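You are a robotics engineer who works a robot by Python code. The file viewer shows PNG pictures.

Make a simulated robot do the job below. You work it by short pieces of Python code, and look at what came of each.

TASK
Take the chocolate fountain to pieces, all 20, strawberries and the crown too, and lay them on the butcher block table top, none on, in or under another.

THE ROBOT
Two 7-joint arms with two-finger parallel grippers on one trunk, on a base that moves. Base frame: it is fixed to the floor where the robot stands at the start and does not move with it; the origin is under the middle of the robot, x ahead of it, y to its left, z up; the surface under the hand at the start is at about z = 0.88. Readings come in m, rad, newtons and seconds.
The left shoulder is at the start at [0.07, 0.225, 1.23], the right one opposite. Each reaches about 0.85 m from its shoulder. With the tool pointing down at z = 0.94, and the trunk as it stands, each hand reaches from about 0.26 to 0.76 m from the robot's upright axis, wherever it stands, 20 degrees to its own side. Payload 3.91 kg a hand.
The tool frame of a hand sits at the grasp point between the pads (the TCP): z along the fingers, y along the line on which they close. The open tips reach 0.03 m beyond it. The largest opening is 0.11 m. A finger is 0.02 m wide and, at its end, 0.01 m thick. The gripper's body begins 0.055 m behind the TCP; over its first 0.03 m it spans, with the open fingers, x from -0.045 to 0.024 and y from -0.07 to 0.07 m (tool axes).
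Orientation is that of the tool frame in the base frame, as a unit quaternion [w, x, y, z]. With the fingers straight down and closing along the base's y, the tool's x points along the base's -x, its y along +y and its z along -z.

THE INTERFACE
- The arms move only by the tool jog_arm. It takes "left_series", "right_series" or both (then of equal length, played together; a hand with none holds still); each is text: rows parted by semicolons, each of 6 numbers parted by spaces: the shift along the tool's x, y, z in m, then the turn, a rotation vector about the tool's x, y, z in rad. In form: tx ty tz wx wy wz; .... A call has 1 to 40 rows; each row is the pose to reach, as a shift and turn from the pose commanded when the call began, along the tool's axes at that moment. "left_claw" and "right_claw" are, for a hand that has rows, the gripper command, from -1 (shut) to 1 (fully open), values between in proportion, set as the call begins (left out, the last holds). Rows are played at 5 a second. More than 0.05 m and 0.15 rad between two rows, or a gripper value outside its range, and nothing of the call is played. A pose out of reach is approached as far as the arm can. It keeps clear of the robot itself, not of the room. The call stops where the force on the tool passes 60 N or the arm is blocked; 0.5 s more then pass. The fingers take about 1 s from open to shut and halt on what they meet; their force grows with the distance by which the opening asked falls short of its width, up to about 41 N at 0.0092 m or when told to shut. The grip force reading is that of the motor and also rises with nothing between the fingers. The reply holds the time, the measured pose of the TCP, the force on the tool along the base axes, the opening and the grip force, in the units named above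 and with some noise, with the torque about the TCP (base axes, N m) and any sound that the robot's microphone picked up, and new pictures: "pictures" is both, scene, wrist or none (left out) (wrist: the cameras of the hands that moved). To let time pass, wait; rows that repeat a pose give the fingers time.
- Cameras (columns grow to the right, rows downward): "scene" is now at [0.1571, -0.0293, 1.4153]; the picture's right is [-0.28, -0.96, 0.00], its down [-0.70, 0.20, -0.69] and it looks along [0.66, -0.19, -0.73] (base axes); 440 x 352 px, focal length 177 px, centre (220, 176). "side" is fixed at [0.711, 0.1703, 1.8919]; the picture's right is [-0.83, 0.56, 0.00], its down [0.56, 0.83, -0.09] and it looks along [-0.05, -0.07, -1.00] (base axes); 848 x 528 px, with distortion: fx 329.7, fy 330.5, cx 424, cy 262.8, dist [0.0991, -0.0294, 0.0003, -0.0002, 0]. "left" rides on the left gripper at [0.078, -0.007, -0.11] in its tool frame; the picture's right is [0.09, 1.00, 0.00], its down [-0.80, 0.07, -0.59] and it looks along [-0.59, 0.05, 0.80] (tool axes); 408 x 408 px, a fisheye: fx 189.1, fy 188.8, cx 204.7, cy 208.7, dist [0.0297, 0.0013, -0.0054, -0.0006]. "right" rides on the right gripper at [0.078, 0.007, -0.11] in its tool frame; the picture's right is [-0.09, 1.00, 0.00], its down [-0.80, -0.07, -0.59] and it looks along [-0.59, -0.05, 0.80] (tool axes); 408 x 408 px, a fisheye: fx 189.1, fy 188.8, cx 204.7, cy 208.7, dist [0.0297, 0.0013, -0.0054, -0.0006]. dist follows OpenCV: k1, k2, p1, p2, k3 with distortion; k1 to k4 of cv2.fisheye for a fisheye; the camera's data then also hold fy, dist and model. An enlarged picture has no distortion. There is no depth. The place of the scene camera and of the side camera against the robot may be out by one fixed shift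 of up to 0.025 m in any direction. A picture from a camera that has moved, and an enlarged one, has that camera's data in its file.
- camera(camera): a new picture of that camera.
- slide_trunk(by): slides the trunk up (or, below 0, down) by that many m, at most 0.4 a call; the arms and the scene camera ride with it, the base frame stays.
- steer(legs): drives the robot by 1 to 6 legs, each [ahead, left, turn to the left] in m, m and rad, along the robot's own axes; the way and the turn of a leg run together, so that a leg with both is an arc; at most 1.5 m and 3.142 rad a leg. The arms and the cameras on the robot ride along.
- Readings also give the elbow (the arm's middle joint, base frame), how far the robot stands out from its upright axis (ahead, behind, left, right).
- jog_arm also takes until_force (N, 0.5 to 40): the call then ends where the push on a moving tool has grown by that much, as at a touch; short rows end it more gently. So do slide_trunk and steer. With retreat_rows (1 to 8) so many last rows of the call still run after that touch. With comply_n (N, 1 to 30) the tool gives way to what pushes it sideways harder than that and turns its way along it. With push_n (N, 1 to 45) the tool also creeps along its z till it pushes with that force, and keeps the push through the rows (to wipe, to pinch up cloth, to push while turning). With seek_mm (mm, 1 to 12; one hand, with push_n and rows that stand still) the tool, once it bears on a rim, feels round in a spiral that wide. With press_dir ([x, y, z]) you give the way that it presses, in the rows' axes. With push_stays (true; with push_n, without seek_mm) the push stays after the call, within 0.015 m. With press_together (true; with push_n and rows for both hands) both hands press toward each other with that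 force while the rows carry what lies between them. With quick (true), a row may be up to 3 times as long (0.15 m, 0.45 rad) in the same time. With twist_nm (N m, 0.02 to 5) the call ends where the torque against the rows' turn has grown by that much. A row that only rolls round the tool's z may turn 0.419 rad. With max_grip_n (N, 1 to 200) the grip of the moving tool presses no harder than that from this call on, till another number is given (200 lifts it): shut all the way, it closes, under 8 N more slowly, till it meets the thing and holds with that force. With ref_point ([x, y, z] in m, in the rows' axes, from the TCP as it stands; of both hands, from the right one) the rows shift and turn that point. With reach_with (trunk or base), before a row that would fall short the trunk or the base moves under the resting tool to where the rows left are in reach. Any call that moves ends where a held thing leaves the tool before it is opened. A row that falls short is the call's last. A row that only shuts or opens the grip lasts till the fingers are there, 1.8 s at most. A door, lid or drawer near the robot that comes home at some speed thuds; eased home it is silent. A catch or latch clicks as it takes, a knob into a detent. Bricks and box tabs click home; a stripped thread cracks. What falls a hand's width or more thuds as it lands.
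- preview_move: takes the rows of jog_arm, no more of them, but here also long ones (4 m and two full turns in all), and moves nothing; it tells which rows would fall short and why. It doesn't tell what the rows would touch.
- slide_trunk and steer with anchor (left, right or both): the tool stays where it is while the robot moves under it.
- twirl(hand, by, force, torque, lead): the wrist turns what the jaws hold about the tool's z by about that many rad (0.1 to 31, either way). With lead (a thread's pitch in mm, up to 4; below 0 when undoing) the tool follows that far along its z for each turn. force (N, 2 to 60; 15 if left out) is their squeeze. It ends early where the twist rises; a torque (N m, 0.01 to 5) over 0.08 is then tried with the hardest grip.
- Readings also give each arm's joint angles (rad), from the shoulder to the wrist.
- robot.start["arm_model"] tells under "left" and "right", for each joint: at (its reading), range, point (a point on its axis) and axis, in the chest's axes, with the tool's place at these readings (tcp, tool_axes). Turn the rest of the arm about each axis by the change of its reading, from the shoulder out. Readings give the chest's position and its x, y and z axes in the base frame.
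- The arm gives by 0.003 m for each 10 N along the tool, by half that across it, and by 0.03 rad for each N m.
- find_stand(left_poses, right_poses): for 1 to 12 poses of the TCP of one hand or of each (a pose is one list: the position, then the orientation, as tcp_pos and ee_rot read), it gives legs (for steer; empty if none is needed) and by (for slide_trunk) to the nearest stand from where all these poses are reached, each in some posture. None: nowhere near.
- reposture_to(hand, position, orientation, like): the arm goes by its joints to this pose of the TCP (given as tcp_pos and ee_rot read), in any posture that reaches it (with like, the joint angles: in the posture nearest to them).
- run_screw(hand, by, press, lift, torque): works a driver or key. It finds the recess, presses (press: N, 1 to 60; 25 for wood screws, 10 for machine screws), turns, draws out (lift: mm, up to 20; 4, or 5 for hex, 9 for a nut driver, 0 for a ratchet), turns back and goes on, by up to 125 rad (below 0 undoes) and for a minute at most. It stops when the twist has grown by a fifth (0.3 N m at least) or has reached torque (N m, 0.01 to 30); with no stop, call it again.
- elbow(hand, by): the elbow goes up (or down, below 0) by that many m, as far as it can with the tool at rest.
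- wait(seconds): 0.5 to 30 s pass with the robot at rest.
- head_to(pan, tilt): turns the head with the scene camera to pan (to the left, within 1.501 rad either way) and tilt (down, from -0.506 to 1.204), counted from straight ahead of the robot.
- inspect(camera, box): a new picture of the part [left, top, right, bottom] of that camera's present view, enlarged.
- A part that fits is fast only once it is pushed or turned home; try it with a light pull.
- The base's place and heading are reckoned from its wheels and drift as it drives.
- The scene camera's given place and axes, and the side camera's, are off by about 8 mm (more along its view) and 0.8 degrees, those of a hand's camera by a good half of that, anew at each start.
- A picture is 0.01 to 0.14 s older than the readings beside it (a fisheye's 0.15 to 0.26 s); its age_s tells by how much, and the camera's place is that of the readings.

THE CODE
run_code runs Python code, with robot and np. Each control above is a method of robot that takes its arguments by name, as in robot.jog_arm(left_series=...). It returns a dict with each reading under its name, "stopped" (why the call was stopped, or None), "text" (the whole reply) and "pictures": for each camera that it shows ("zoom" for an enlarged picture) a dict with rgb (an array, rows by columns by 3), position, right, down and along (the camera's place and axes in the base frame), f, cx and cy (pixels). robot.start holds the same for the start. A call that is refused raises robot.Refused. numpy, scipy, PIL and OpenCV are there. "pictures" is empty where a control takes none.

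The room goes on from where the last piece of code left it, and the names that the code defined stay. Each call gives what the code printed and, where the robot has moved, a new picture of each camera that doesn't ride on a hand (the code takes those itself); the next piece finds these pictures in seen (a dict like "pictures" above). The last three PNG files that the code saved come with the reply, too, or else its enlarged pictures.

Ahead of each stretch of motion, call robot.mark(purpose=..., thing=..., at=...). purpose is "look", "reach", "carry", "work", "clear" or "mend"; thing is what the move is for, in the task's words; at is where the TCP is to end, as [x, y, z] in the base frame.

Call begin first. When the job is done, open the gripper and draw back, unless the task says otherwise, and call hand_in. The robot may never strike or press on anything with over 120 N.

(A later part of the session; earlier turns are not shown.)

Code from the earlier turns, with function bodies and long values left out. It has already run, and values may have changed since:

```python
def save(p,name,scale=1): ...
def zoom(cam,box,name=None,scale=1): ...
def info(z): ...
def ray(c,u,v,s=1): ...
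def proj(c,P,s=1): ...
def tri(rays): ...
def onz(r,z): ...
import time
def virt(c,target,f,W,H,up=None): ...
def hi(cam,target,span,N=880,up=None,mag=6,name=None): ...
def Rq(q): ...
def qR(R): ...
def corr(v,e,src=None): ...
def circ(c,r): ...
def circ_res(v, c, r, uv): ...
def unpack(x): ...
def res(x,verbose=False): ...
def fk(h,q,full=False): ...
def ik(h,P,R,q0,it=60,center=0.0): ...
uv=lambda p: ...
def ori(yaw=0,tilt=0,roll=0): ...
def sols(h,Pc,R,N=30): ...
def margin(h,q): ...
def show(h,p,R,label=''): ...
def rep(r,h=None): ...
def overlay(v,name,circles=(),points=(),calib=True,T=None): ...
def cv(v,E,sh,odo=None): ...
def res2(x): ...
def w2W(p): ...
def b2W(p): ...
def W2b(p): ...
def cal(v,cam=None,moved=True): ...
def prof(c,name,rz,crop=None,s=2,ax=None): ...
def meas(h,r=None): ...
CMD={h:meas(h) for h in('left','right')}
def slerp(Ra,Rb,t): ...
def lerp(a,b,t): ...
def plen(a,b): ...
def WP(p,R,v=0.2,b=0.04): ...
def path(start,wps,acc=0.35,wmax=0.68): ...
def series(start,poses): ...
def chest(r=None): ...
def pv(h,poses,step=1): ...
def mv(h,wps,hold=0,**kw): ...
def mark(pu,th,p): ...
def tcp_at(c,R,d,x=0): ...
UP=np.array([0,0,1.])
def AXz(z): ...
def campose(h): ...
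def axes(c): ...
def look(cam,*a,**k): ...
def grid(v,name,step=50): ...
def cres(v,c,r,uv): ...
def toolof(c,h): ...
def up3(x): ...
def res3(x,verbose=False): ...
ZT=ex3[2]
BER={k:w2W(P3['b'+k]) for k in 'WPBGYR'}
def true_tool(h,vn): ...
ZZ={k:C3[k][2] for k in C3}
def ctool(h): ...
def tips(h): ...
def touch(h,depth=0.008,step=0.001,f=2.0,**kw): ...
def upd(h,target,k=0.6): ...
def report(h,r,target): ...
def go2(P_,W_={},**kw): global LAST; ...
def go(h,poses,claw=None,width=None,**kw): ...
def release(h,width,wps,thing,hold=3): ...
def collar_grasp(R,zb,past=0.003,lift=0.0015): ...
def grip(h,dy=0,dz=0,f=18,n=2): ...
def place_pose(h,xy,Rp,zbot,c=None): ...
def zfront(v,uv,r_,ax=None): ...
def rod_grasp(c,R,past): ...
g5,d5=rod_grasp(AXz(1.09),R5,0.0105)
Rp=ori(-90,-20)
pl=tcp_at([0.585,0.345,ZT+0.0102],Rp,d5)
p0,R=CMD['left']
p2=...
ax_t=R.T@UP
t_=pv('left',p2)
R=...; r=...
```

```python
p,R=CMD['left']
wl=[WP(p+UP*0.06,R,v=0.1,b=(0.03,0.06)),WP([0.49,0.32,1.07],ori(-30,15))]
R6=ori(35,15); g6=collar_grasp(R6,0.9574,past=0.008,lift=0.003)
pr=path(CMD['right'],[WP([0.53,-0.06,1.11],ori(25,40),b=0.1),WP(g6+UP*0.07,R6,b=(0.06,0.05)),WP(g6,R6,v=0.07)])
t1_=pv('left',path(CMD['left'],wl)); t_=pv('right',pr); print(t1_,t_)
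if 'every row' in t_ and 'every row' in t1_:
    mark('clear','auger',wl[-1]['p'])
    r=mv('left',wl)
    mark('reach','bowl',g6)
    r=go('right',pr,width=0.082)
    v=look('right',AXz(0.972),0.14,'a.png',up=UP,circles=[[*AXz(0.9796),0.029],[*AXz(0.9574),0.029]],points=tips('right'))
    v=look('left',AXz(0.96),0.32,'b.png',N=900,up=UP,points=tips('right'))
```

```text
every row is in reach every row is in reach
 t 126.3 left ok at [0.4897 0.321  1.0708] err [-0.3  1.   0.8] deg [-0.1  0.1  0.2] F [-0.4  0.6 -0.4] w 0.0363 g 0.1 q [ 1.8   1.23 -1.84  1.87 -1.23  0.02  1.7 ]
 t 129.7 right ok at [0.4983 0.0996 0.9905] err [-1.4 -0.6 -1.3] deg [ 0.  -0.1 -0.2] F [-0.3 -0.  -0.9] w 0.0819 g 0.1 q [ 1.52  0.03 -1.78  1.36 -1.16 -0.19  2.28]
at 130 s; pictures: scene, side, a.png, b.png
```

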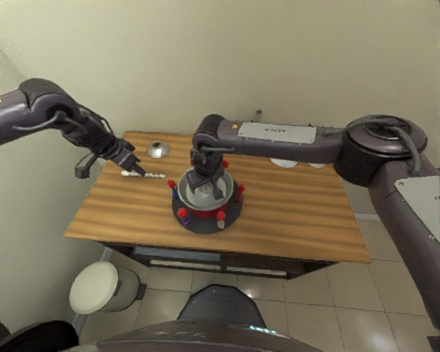

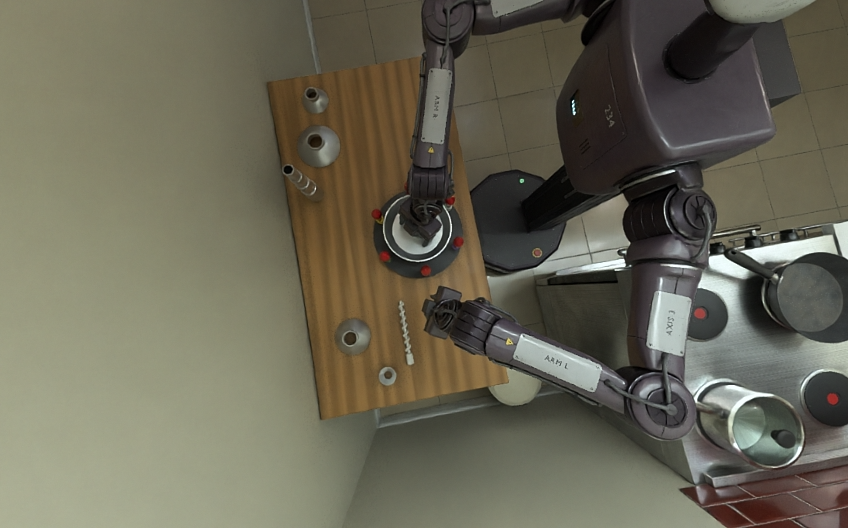

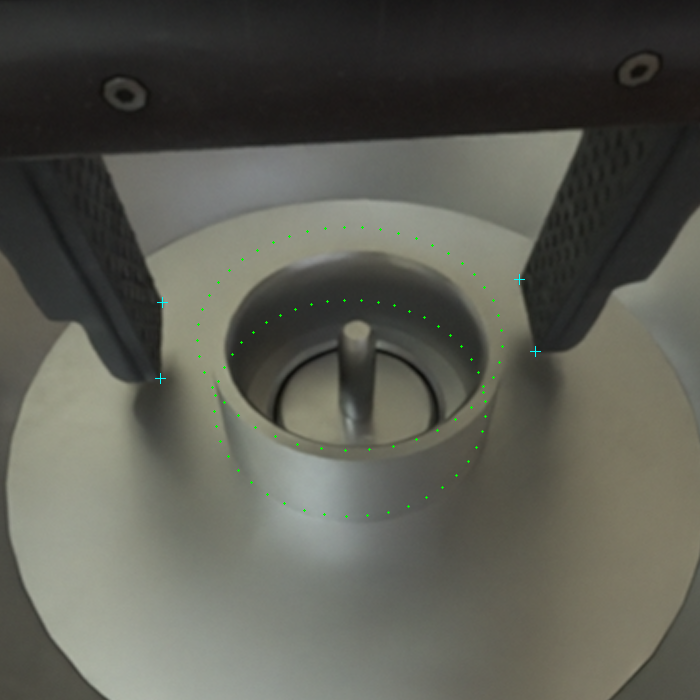

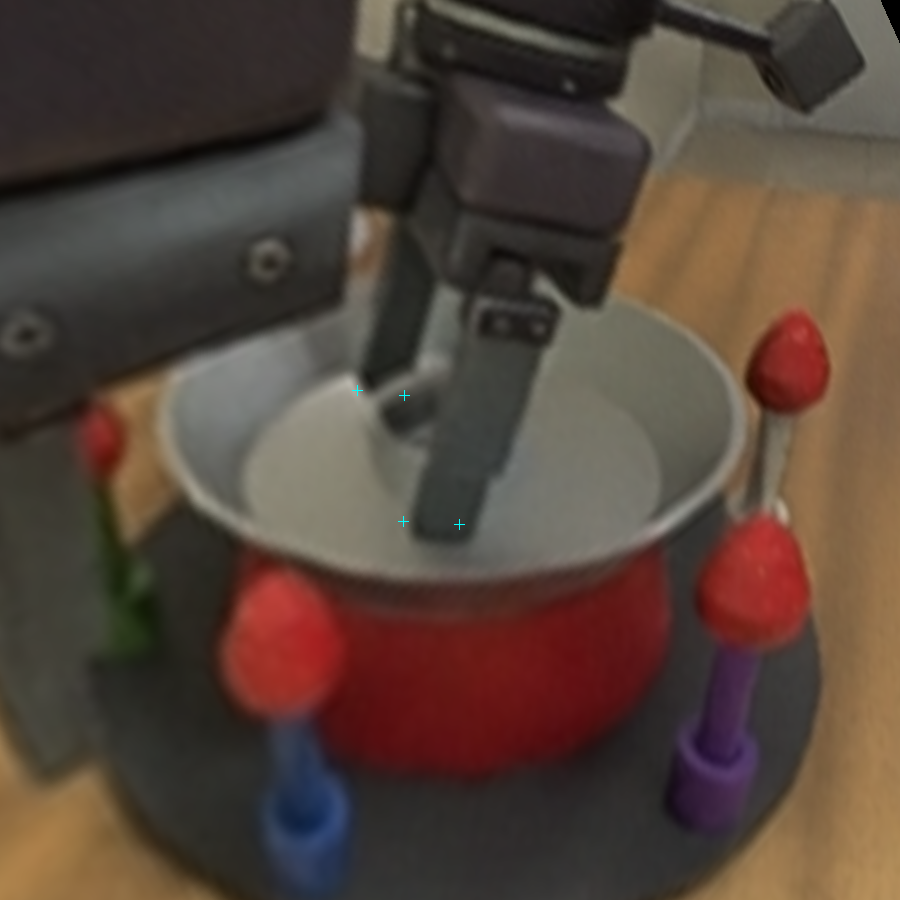

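```python
def grip(h,dy=0,dz=0,f=18,dx=0):
    p,R=CMD[h]; t=(p+R[:,1]*dy+R[:,0]*dx+UP*dz,R)
    r=go(h,[t]*(1 if (dy==0 and dz==0 and dx==0) else 7),width=0,max_grip_n=f)
    for i in range(3):
        if r[h+'_finger_force']>0.45*f: break
        r=go(h,[CMD[h]],width=0,max_grip_n=f)
    return r
r=grip('right',dy=-0.0015,f=30)
p0,R=CMD['right']; Rp=ori(0,15); pl=place_pose('right',[0.53,-0.35],Rp,0.953); zg=meas('right')[0][2]
mark('carry','bowl',pl)
if 0.053<r['right_width']<0.06:
    r=go('right',[(p0+UP*h_,R) for h_ in (0.0015,0.004,0.007,0.011,0.015,0.02,0.025,0.03,0.035)],until_force=9)
v=look('left',AXz(0.96),0.3,'a.png',N=900,up=UP,circles=[[*AXz(ZZ['plate']),0.1396]])
v=look('scene',AXz(0.95),0.33,'b.png',N=900,up=UP,circles=[[*AXz(ZZ['plate']),0.1396]])
```

```text
t 131.3 right ok at [0.4987 0.0993 0.991 ] err [-1.   0.8 -0. ] deg [-0.2  0.2  0.3] F [-0.6  0.9  0.1] w 0.0571 g 28.3 q [ 1.52  0.03 -1.77  1.35 -1.16 -0.18  2.27]
     left_mean force : [0.12, -0.16, 0.23]
     right_mean force : [-0.06, 0.45, -0.2]
 t 133.5 right ok at [0.4998 0.0999 1.0269] err [0.7 0.9 0.9] deg [ 0.1 -0.2  0.1] F [-0.4 -0.4 -3.6] w 0.0568 g 24.8 q [ 1.59  0.05 -1.74  1.4  -1.22 -0.13  2.31]
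at 134 s; pictures: scene, side, a.png, b.png
```

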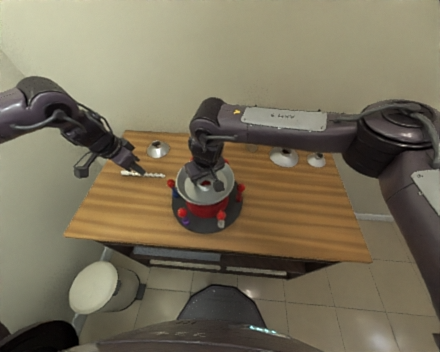

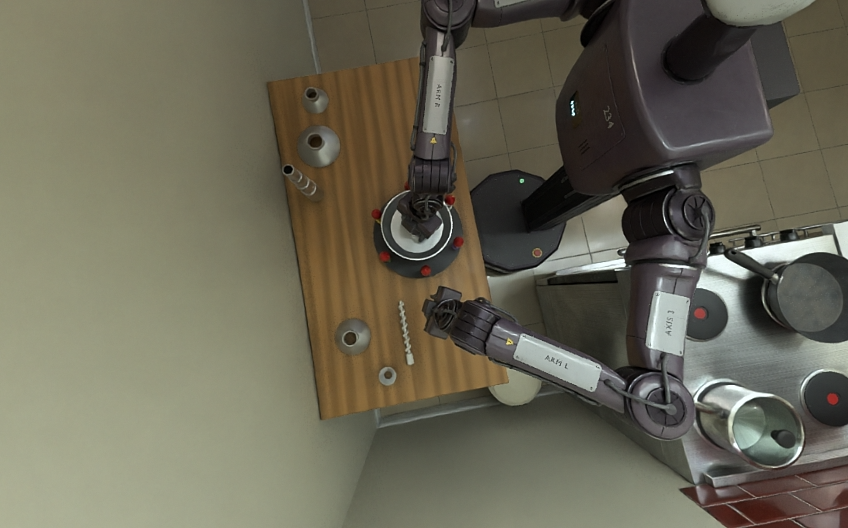

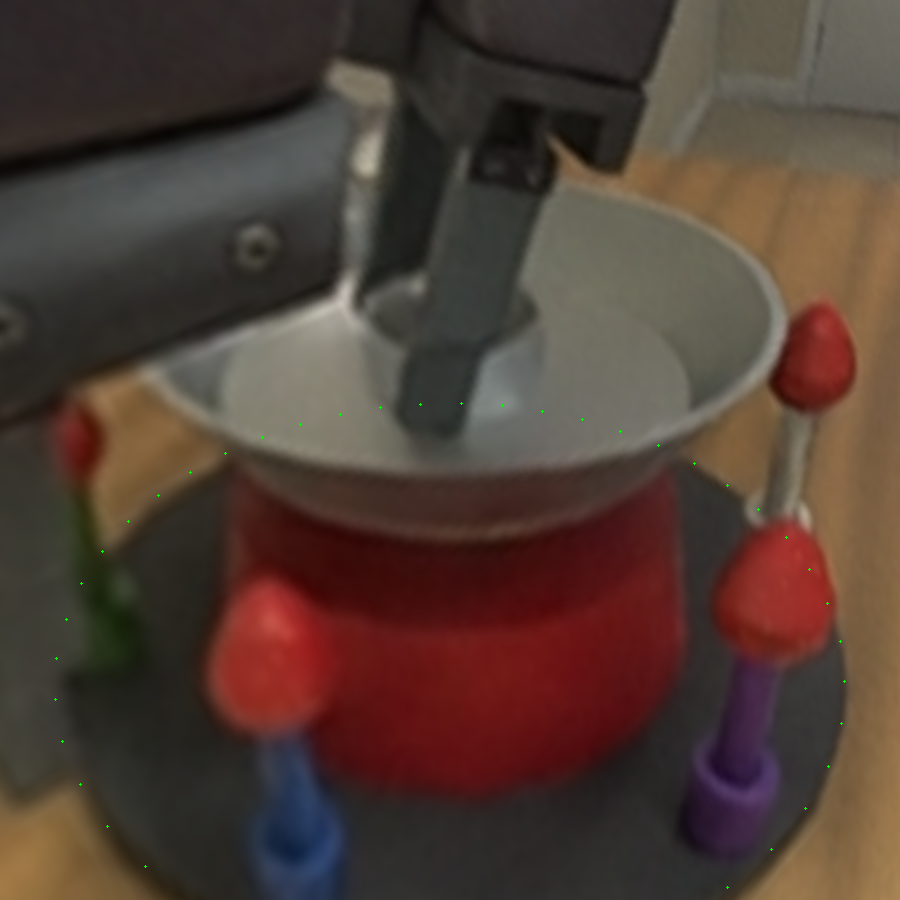

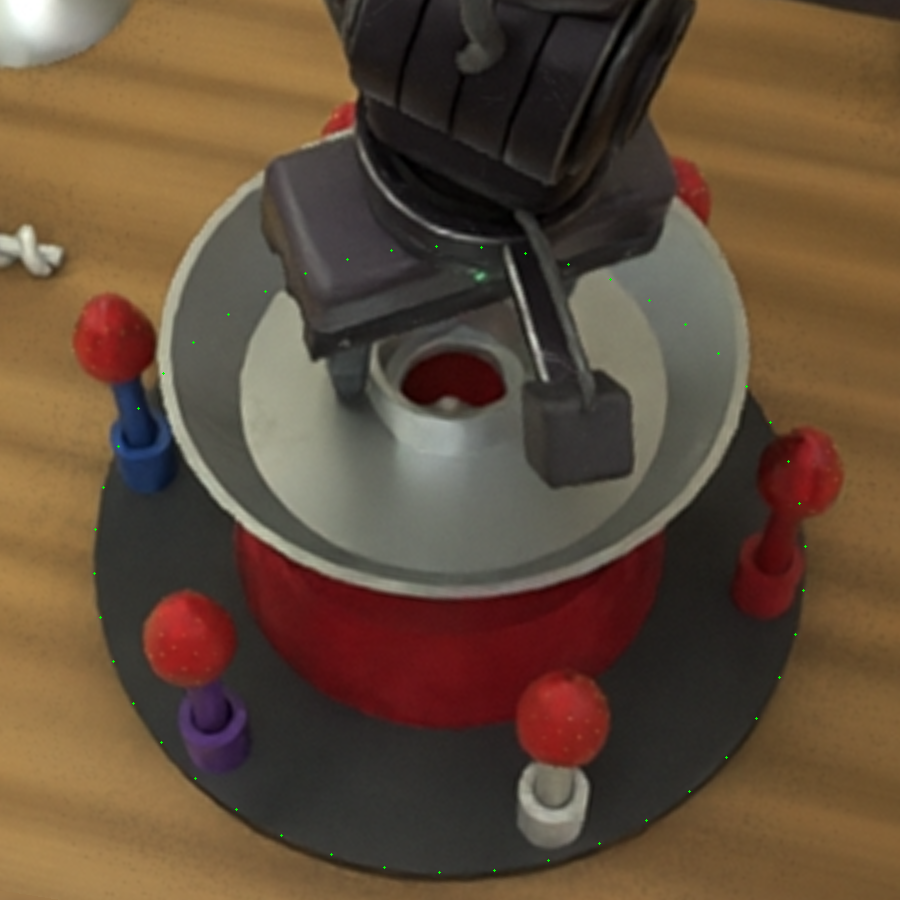

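```python
p0,R=CMD['right']
p2=path(CMD['right'],[WP(p0+UP*0.055,R,v=0.08,b=(0.025,0.04)),WP([0.52,-0.2,p0[2]+0.05],ori(14,15),b=0.08),WP(pl+UP*0.08,Rp,b=(0.08,0.05)),WP(pl+UP*0.007,Rp,v=0.08)])
t_=pv('right',p2); print(pl,t_)
if 'every row' in t_:
    r=go('right',p2)
    r=touch('right',0.016,0.0012,f=4.5)
    print('expected',pl[2])
v=look('scene',AXz(0.94),0.33,'a.png',N=1000,up=UP,points=list(BER.values()))
v=look('scene',[0.53,-0.35,0.9],0.3,'b.png',up=UP,circles=[[0.53,-0.35,ZT+0.0337,0.098]])
```

```text
[ 0.5382 -0.3502  0.9171] every row is in reach
 t 138.7 right ok at [ 0.5385 -0.3514  0.9223] err [ 0.4 -1.2 -1.8] deg [-0.   0.1 -0. ] F [-0.3  0.4 -2.9] w 0.0568 g 24.5 q [ 1.42  1.03 -1.86  1.51 -0.91 -0.17  2.02]
 t 140.0 right STOP stopped in row 4 (right hand): the force on the tool changed by as much as was asked; the comma at [ 0.5376 -0.3502  0.9202] err [-0.8  0.7 12.8] deg [-0.   0.1  0.1] F [ 0.1 -0.6 -1.9] w 0.0568 g 23.8 q [ 1.42  1.03 -1.86  1.51 -0.91 -0.17  2.02]
expected 0.9171460884147585
at 140 s; pictures: scene, side, a.png, b.png
```

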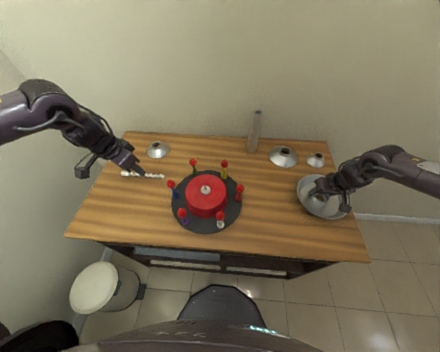

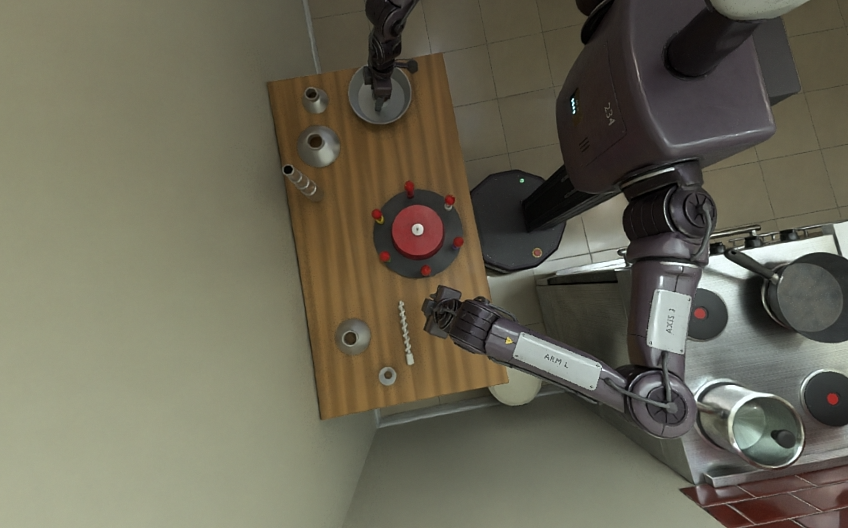

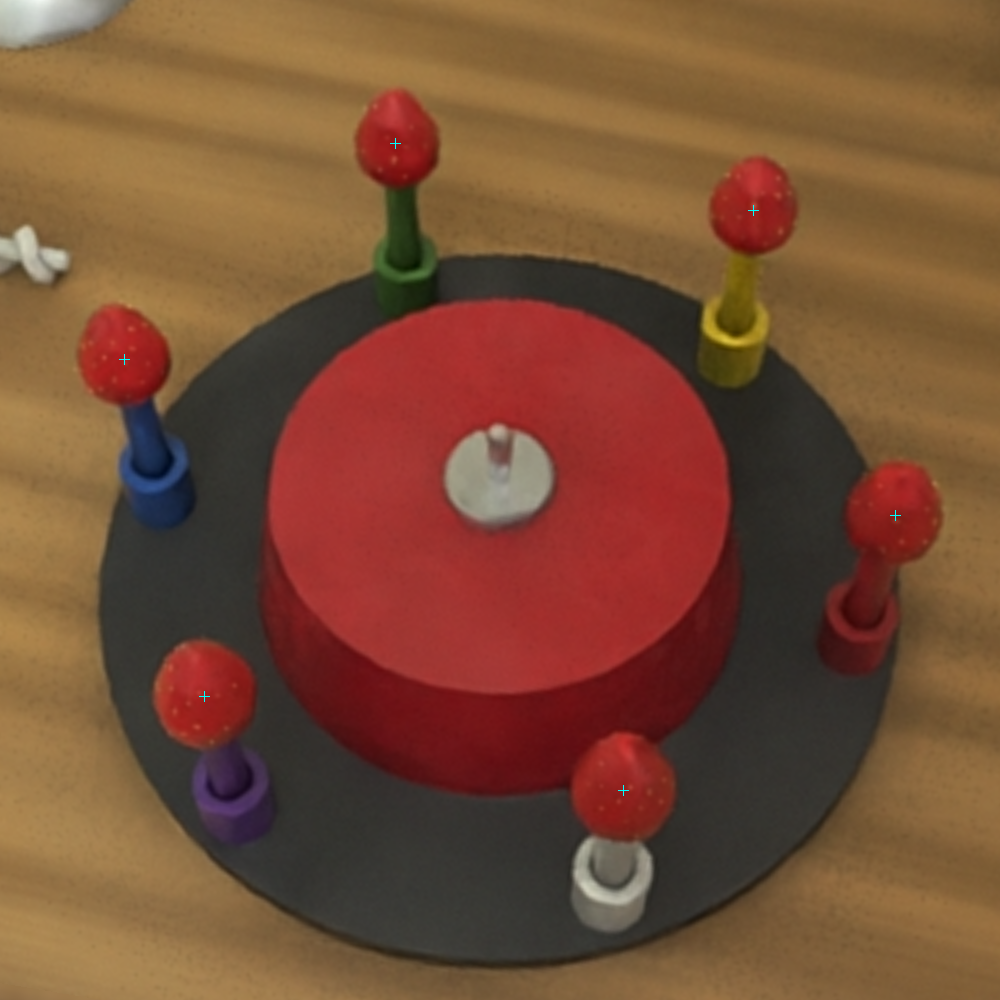

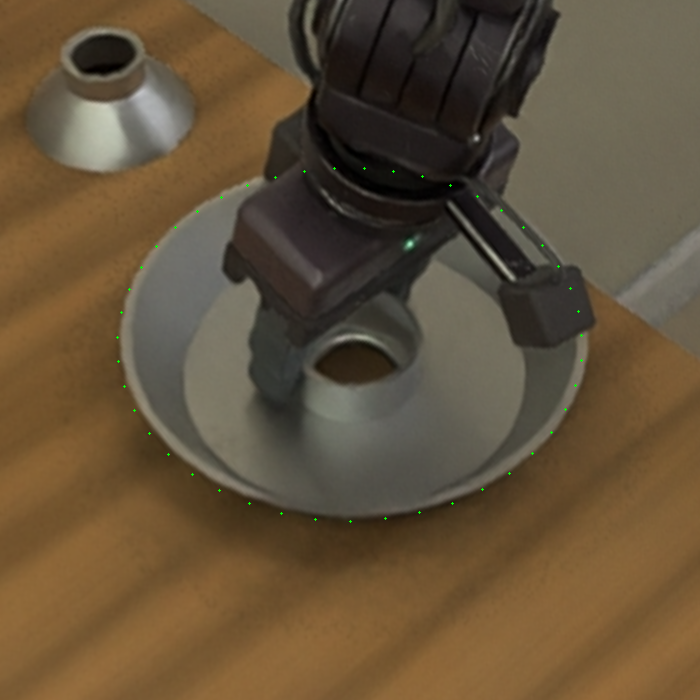

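```python
p,R=CMD['right']
r=release('right',0.078,[WP(p+UP*0.10,R,v=0.12)],'bowl')
DB=0.021; ZBW=0.977
def berry_pose(k,yaw,tilt=22):
    R=ori(yaw,tilt); return tcp_at([*BER[k][:2],ZBW],R,DB),R
M=np.array([0.46,0.07,1.13]); RBm=ori(-50,22); gBm=tcp_at(M,RBm,DB)
RS=ori(55,80); gS,dS=rod_grasp(M-UP*0.043,RS,0.007)
RSl=ori(0,-10)
def skew_place(u,v): return tcp_at([u,v,ZT+0.007],RSl,dS)
def berry_place(u,v,yaw=-5): R=ori(yaw,22); return tcp_at([u,v,ZT+0.013],R,DB),R
gb,Rb=berry_pose('B',-35)
pr=path(CMD['left'],[WP(gb+UP*0.02-Rb[:,2]*0.04,Rb,b=0.04),WP(gb,Rb,v=0.07)])
print(pv('left',pr+[(gb+UP*0.06,Rb),(gBm,RBm),(gBm+UP*0.04,RBm),berry_place(0.49,0.47),berry_place(0.40,0.31),berry_pose('R',-50),berry_pose('Y',-40),berry_pose('W',-55),berry_pose('P',-40),berry_pose('G',-30)]))
print(pv('right',path(CMD['right'],[WP(gS-RS[:,2]*0.08,RS),WP(gS,RS),WP(gS-RS[:,2]*0.08,RS),WP(skew_place(0.56,-0.195),RSl),WP(skew_place(0.40,-0.095),RSl)])))
mark('reach','strawberry on the blue skewer',gb)
r=go('left',pr,width=0.052)
def berry_circ(c): return [[c[0],c[1],c[2],0.0148]]
v=look('left',[*BER['B'][:2],ZBW],0.10,'a.png',up=UP,circles=berry_circ([*BER['B'][:2],ZBW]),points=tips('left'))
v=look('scene',[*BER['B'][:2],ZBW],0.12,'b.png',up=UP,circles=berry_circ([*BER['B'][:2],ZBW]),points=tips('left'))
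```

```text
t 143.3 right ok at [ 0.5386 -0.3505  1.0209] err [ 1.  -0.3  0.7] deg [0. 0. 0.] F [-0.   0.1  0.3] w 0.0776 g 0.1 q [ 1.57  1.11 -1.74  1.63 -1.18 -0.14  2.07]
every row is in reach
every row is in reach
 t 146.1 left ok at [0.4848 0.2219 0.9959] err [ 0.5 -1.4 -0.6] deg [ 0.1  0.2 -0.1] F [-0.6 -0.1 -0.3] w 0.0522 g 0.1 q [ 1.62  1.09 -1.94  1.96 -0.88 -0.18  1.75]
at 146 s; pictures: scene, side, a.png, b.png
```

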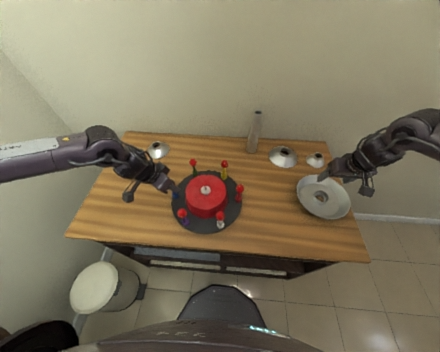

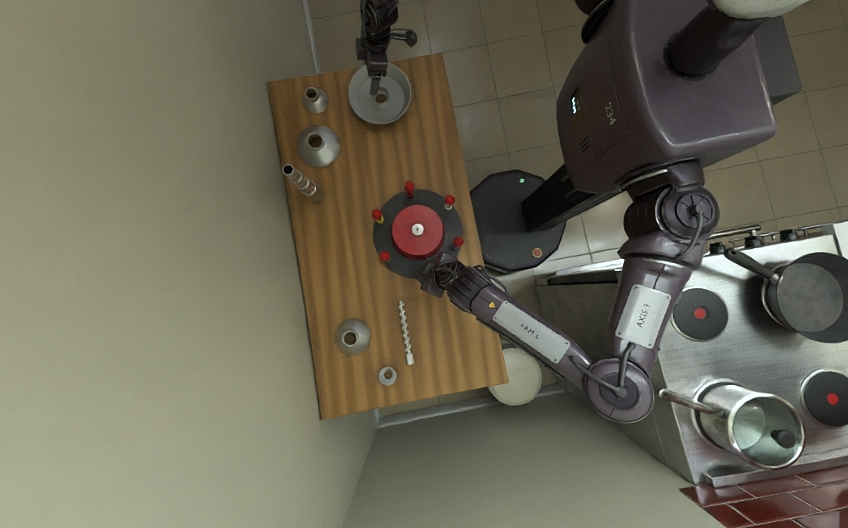

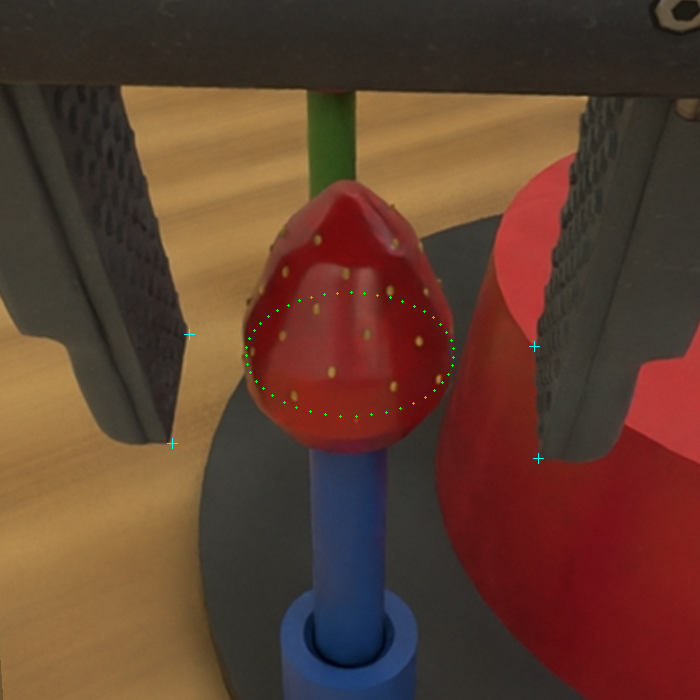

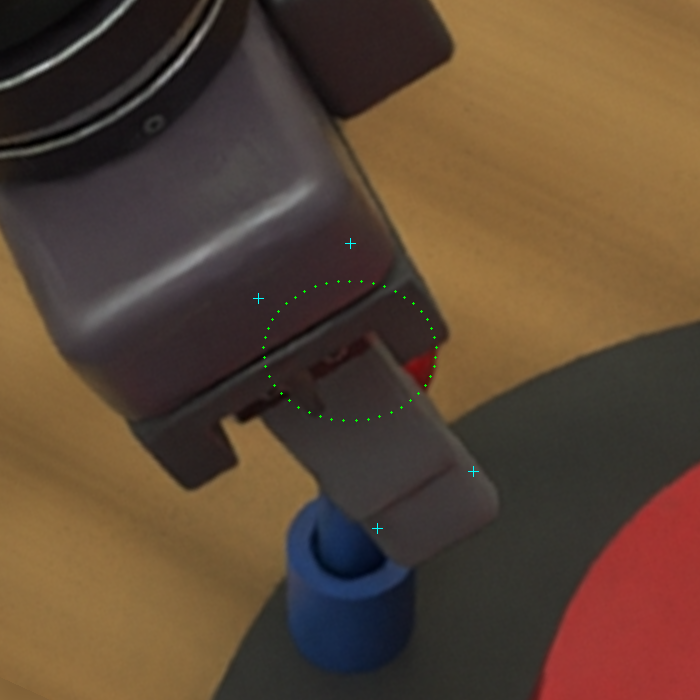

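```python
r=grip('left',dy=0.0012,dz=0.002,f=8)
p0,R=CMD['left']; mark('carry','strawberry on the blue skewer',gBm)
if 0.022<r['left_width']<0.032:
    r=go('left',[(p0+UP*h_,R) for h_ in (0.002,0.005,0.009,0.014,0.019,0.024,0.029,0.034,0.039)],until_force=4)
v=look('left',[*BER['B'][:2],0.98],0.14,'a.png',up=UP,points=tips('left'))
v=look('scene',[*BER['B'][:2],0.96],0.14,'b.png',up=UP,points=tips('left'))
```

```text
t 148.1 left ok at [0.4855 0.2235 0.9979] err [ 0.2  0.1 -0.2] deg [-0.1  0.3 -0.1] F [-1.4 -0.   0.6] w 0.0295 g 0.1 q [ 1.62  1.09 -1.93  1.96 -0.89 -0.18  1.75]
     left_mean force : [0.1, 0.09, -0.1]
     right_mean force : [0.03, -0.22, 0.22]
 t 148.5 left ok at [0.4859 0.2226 0.9984] err [ 0.4 -0.8  0.4] deg [ 0.1  0.3 -0. ] F [-0.6 -0.1  1.3] w 0.0288 g 5.8 q [ 1.62  1.09 -1.93  1.96 -0.89 -0.18  1.76]
     left_mean force : [-0.26, 0.46, 0.53]
     right_mean force : [-0.28, 0.14, 0.14]
 t 150.7 left ok at [0.485  0.2231 1.0365] err [-0.4 -0.3 -0.5] deg [ 0.2  0.1 -0. ] F [ 1.1 -0.4 -0.7] w 0.0288 g 6.0 q [ 1.68  1.11 -1.87  2.   -1.   -0.13  1.8 ]
at 151 s; pictures: scene, side, a.png, b.png
```

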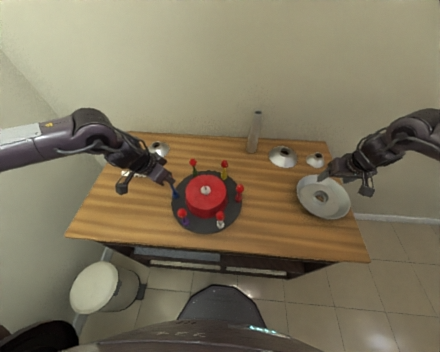

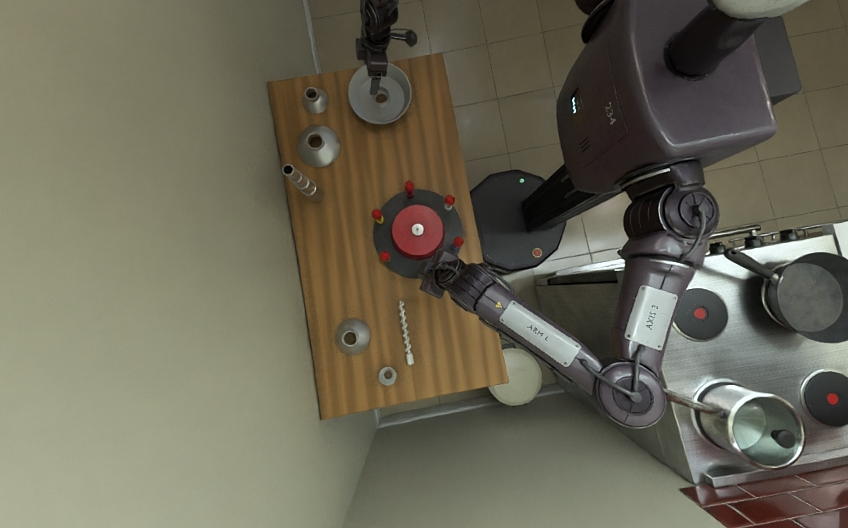

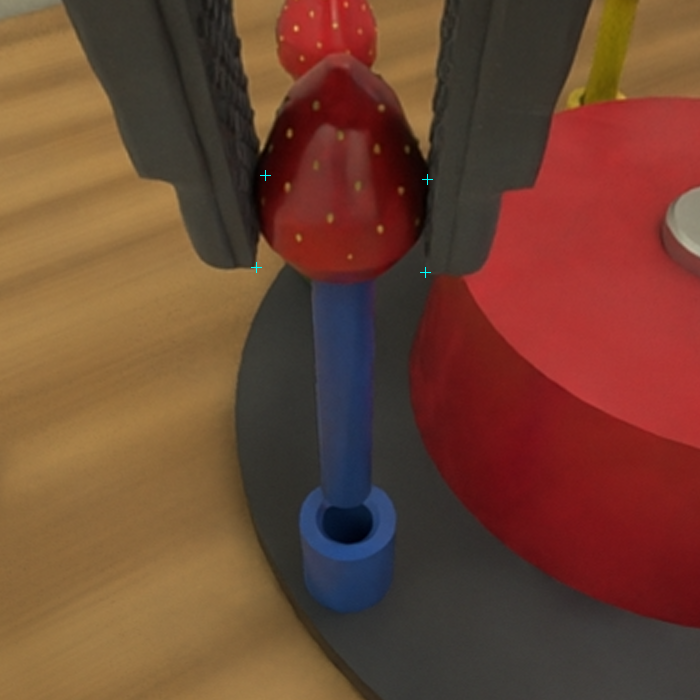

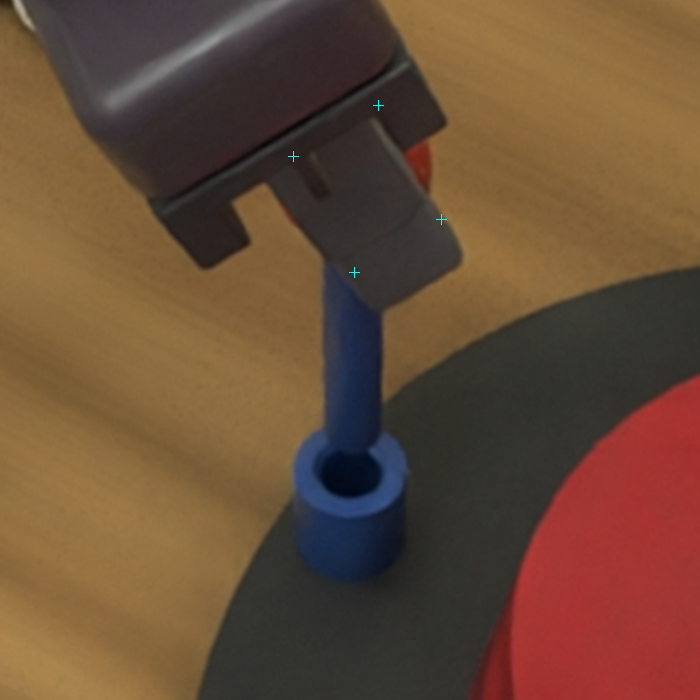

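```python
def in_tool(k,p,R):
    c=R.T@(np.r_[BER[k][:2],ZBW]-p); c[1]=0; return c
cB=in_tool('B',p0,R); print(cB)
gBm=M-RBm@cB
p,R=CMD['left']
pL=path(CMD['left'],[WP(p+UP*0.08,slerp(R,RBm,0.3),v=0.15,b=(0.04,0.07)),WP(gBm,RBm,v=0.15)])
pR=path(CMD['right'],[WP([0.45,-0.2,1.09],ori(30,52),b=0.1),WP(gS-RS[:,2]*0.09,RS,b=(0.05,0.04)),WP(gS-RS[:,2]*0.028,RS,v=0.08)])
def stretch(start,ps,N):
    """same path in N rows"""
    K=[start]+list(ps); out=[]
    for k in range(1,N+1):
        x=k/N*(len(K)-1); i=min(int(x),len(K)-2); out.append(lerp(K[i],K[i+1],x-i))
    return out
pL=stretch(CMD['left'],pL,max(len(pL),len(pR)-4))
def pv2(P_):
    N=max(len(p) for p in P_.values())
    return robot.preview_move(**{h+'_series':series(CMD[h],(list(p)+[p[-1]]*(N-len(p)))[:40]) for h,p in P_.items()})['text']
t_=pv2(dict(left=pL,right=pR)); print(len(pL),len(pR),t_)
if 'every row' in t_:
    mark('reach','blue skewer',gS)
    r=go2(dict(left=pL,right=pR),dict(right=0.036))
    stem=[[*M[:2],M[2]-d_,0.0057] for d_ in(0.013,0.043,0.0855)]
    vr=look('right',M-UP*0.035,0.13,'a.png',up=UP,circles=stem,points=tips('right'))
    vl=look('left',M-UP*0.035,0.13,'b.png',up=UP,circles=stem,points=tips('right'))
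    vs=look('scene',M-UP*0.035,0.16,'c.png',up=UP,circles=stem,points=tips('right'))
```

```text
[0.0013 0.     0.0221]
13 17 every row is in reach
 t 154.6 left ok at [0.4549 0.0765 1.1517] err [-0.5  1.   0.7] deg [-0.1  0.2  0.3] F [ 0.1 -0.4 -0.2] w 0.0288 g 6.3 q [ 1.87  0.76 -1.68  2.08 -1.2   0.06  2.06]
 t 154.6 right ok at [0.4304 0.027  1.098 ] err [ 0.1 -0.6  1.9] deg [ 0.2 -0.2 -0.1] F [-0.   0.3 -0.1] w 0.0354 g 0.1 q [ 1.18  0.93 -1.96  2.2   0.44 -0.27  1.  ]
at 155 s; pictures: scene, side, a.png, b.png, c.png
```

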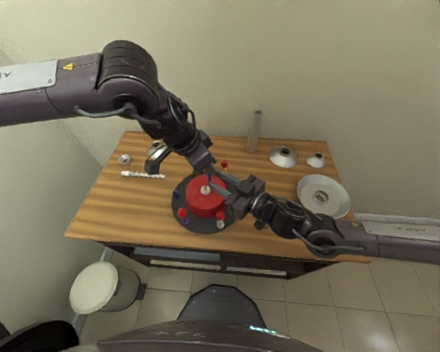

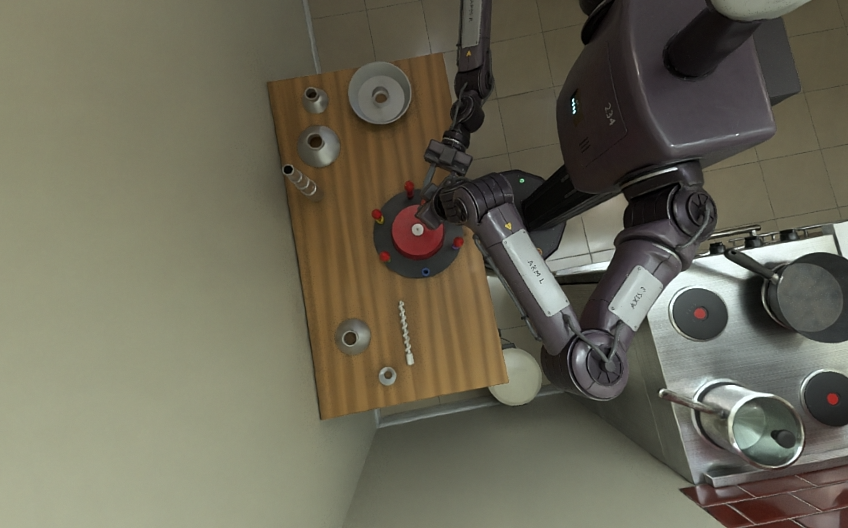

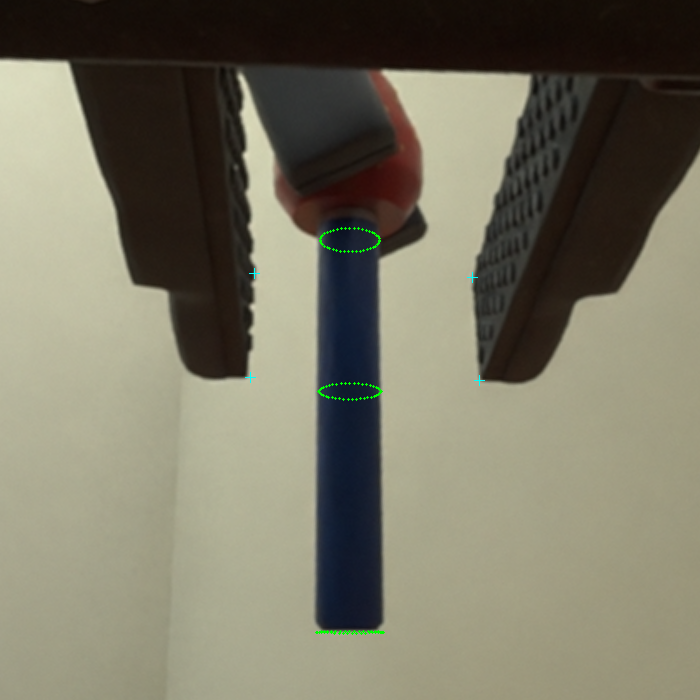

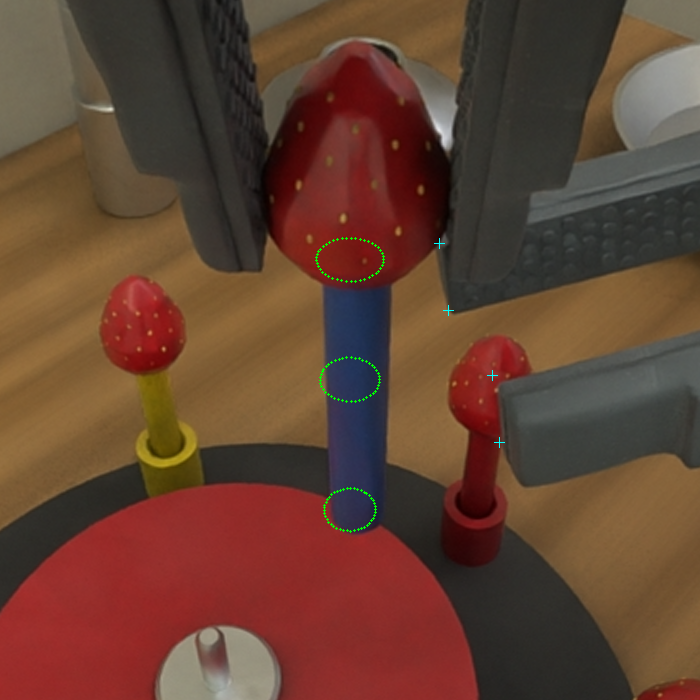

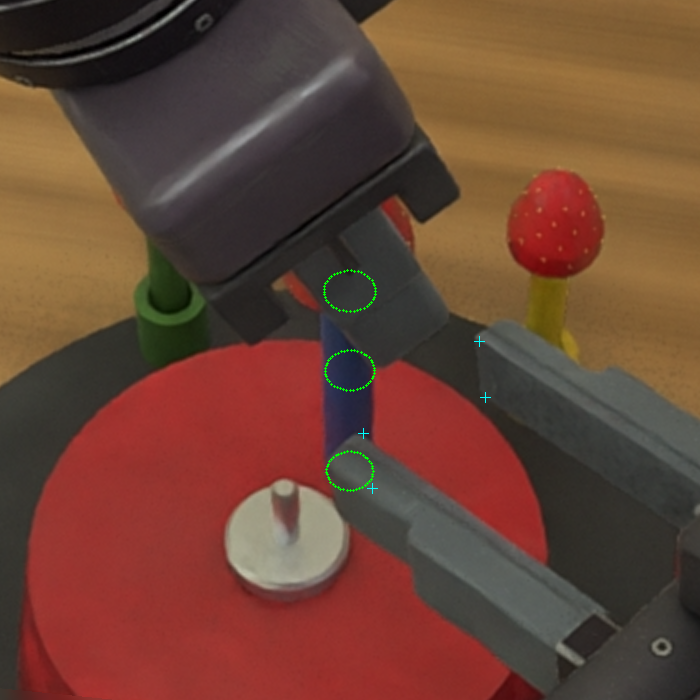

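```python
r=mv('right',[WP(gS,RS,v=0.06)])
vr=look('right',M-UP*0.035,0.10,'a.png',up=UP,circles=stem,points=tips('right'))
vl=look('left',M-UP*0.035,0.10,'b.png',up=UP,circles=stem,points=tips('right'))
```

```text
t 155.5 right ok at [0.4484 0.051  1.0906] err [ 2.2  0.9 -0.7] deg [ 0.2 -0.2 -0.1] F [-0.1 -0.3 -0.5] w 0.0354 g 0.1 q [ 1.17  0.83 -1.92  2.12  0.43 -0.3   1.03]
at 155 s; pictures: scene, side, a.png, b.png
```

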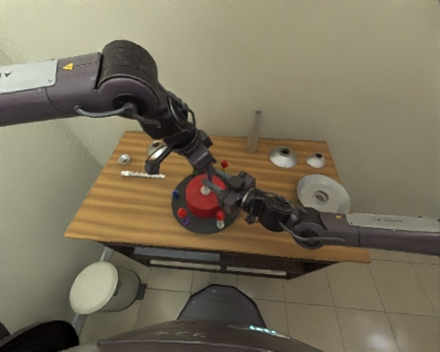

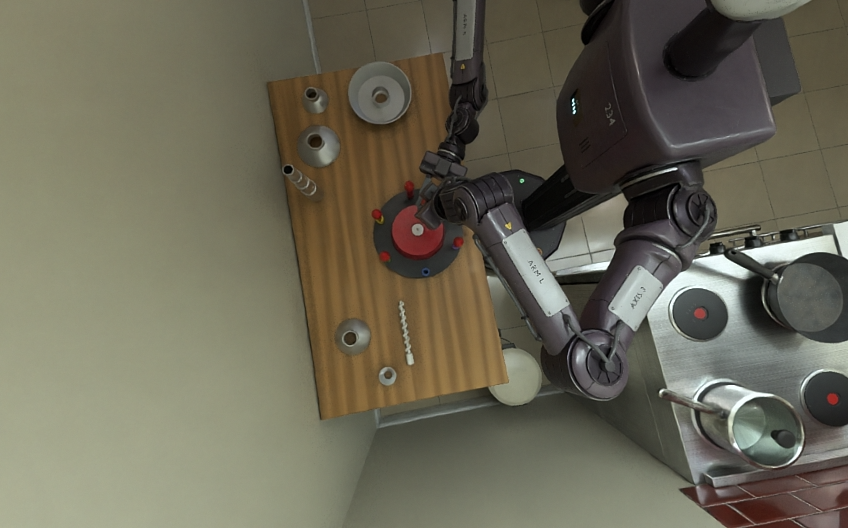

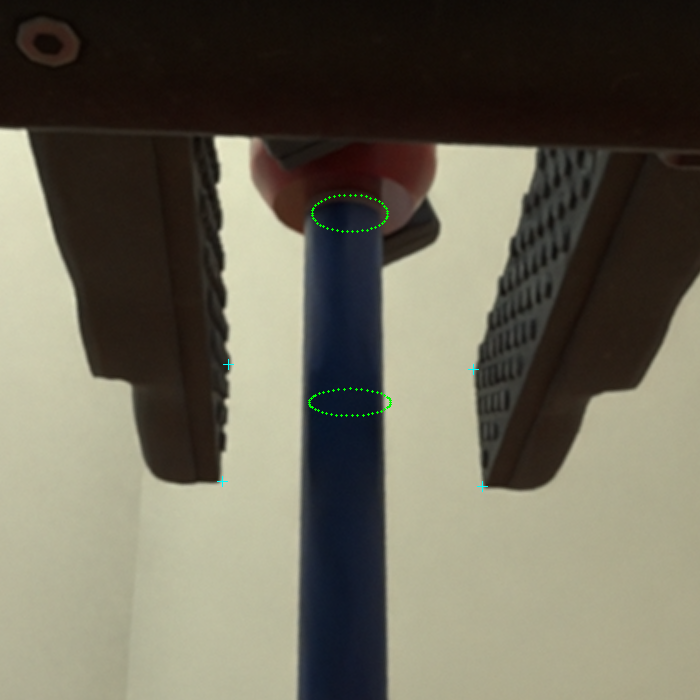

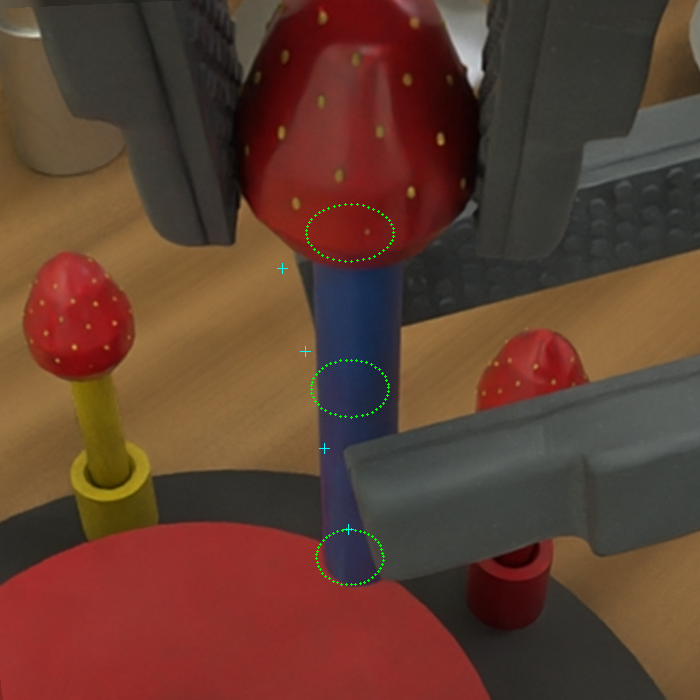

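```python
def grip(h,dy=0,dz=0,f=18,dt=0,n=8):
    p,R=CMD[h]; t=(p+R[:,1]*dy+R[:,2]*dt+UP*dz,R)
    r=go(h,[t]*(1 if (dy==0 and dz==0 and dt==0) else n),width=0,max_grip_n=f)
    for i in range(3):
        if r[h+'_finger_force']>0.45*f: break
        r=go(h,[CMD[h]],width=0,max_grip_n=f)
    return r
r=grip('right',dy=0.0014,dt=0.0015,f=20,n=7)
p,R=CMD['left']
if 0.008<r['right_width']<0.014:
    mark('work','strawberry on the blue skewer',p+UP*0.03)
    r=go('left',[(p+UP*h_,R) for h_ in (0.0015,0.003,0.005,0.008,0.012,0.016,0.02,0.025,0.03)],until_force=8)
    print(r['right_ft_force'])
vl=look('left',M-UP*0.01,0.12,'a.png',up=UP)
vs=look('scene',M-UP*0.02,0.14,'b.png',up=UP)
vr=look('right',M-UP*0.035,0.10,'c.png',up=UP)
```

```text
t 157.0 right ok at [0.447  0.052  1.0907] err [-0.2 -0.7  0.1] deg [-0.2  0.2  0.1] F [-1.2 -0.7 -0.3] w 0.0109 g 19.7 q [ 1.17  0.83 -1.92  2.12  0.42 -0.31  1.04]
     left_mean force : [0.09, 0.03, -0.08]
     right_mean force : [-0.12, -0.3, 0.22]
 t 159.2 left ok at [0.4554 0.0754 1.1815] err [ 0.3 -0.7  0.1] deg [-0.   0.1  0.2] F [-0.1 -0.7 -0.7] w 0.0288 g 5.8 q [ 1.95  0.75 -1.66  2.07 -1.24  0.14  2.08]
     heard : pop
[-0.1, -0.4, 0.0]
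at 159 s; pictures: scene, side, a.png, b.png, c.png
```

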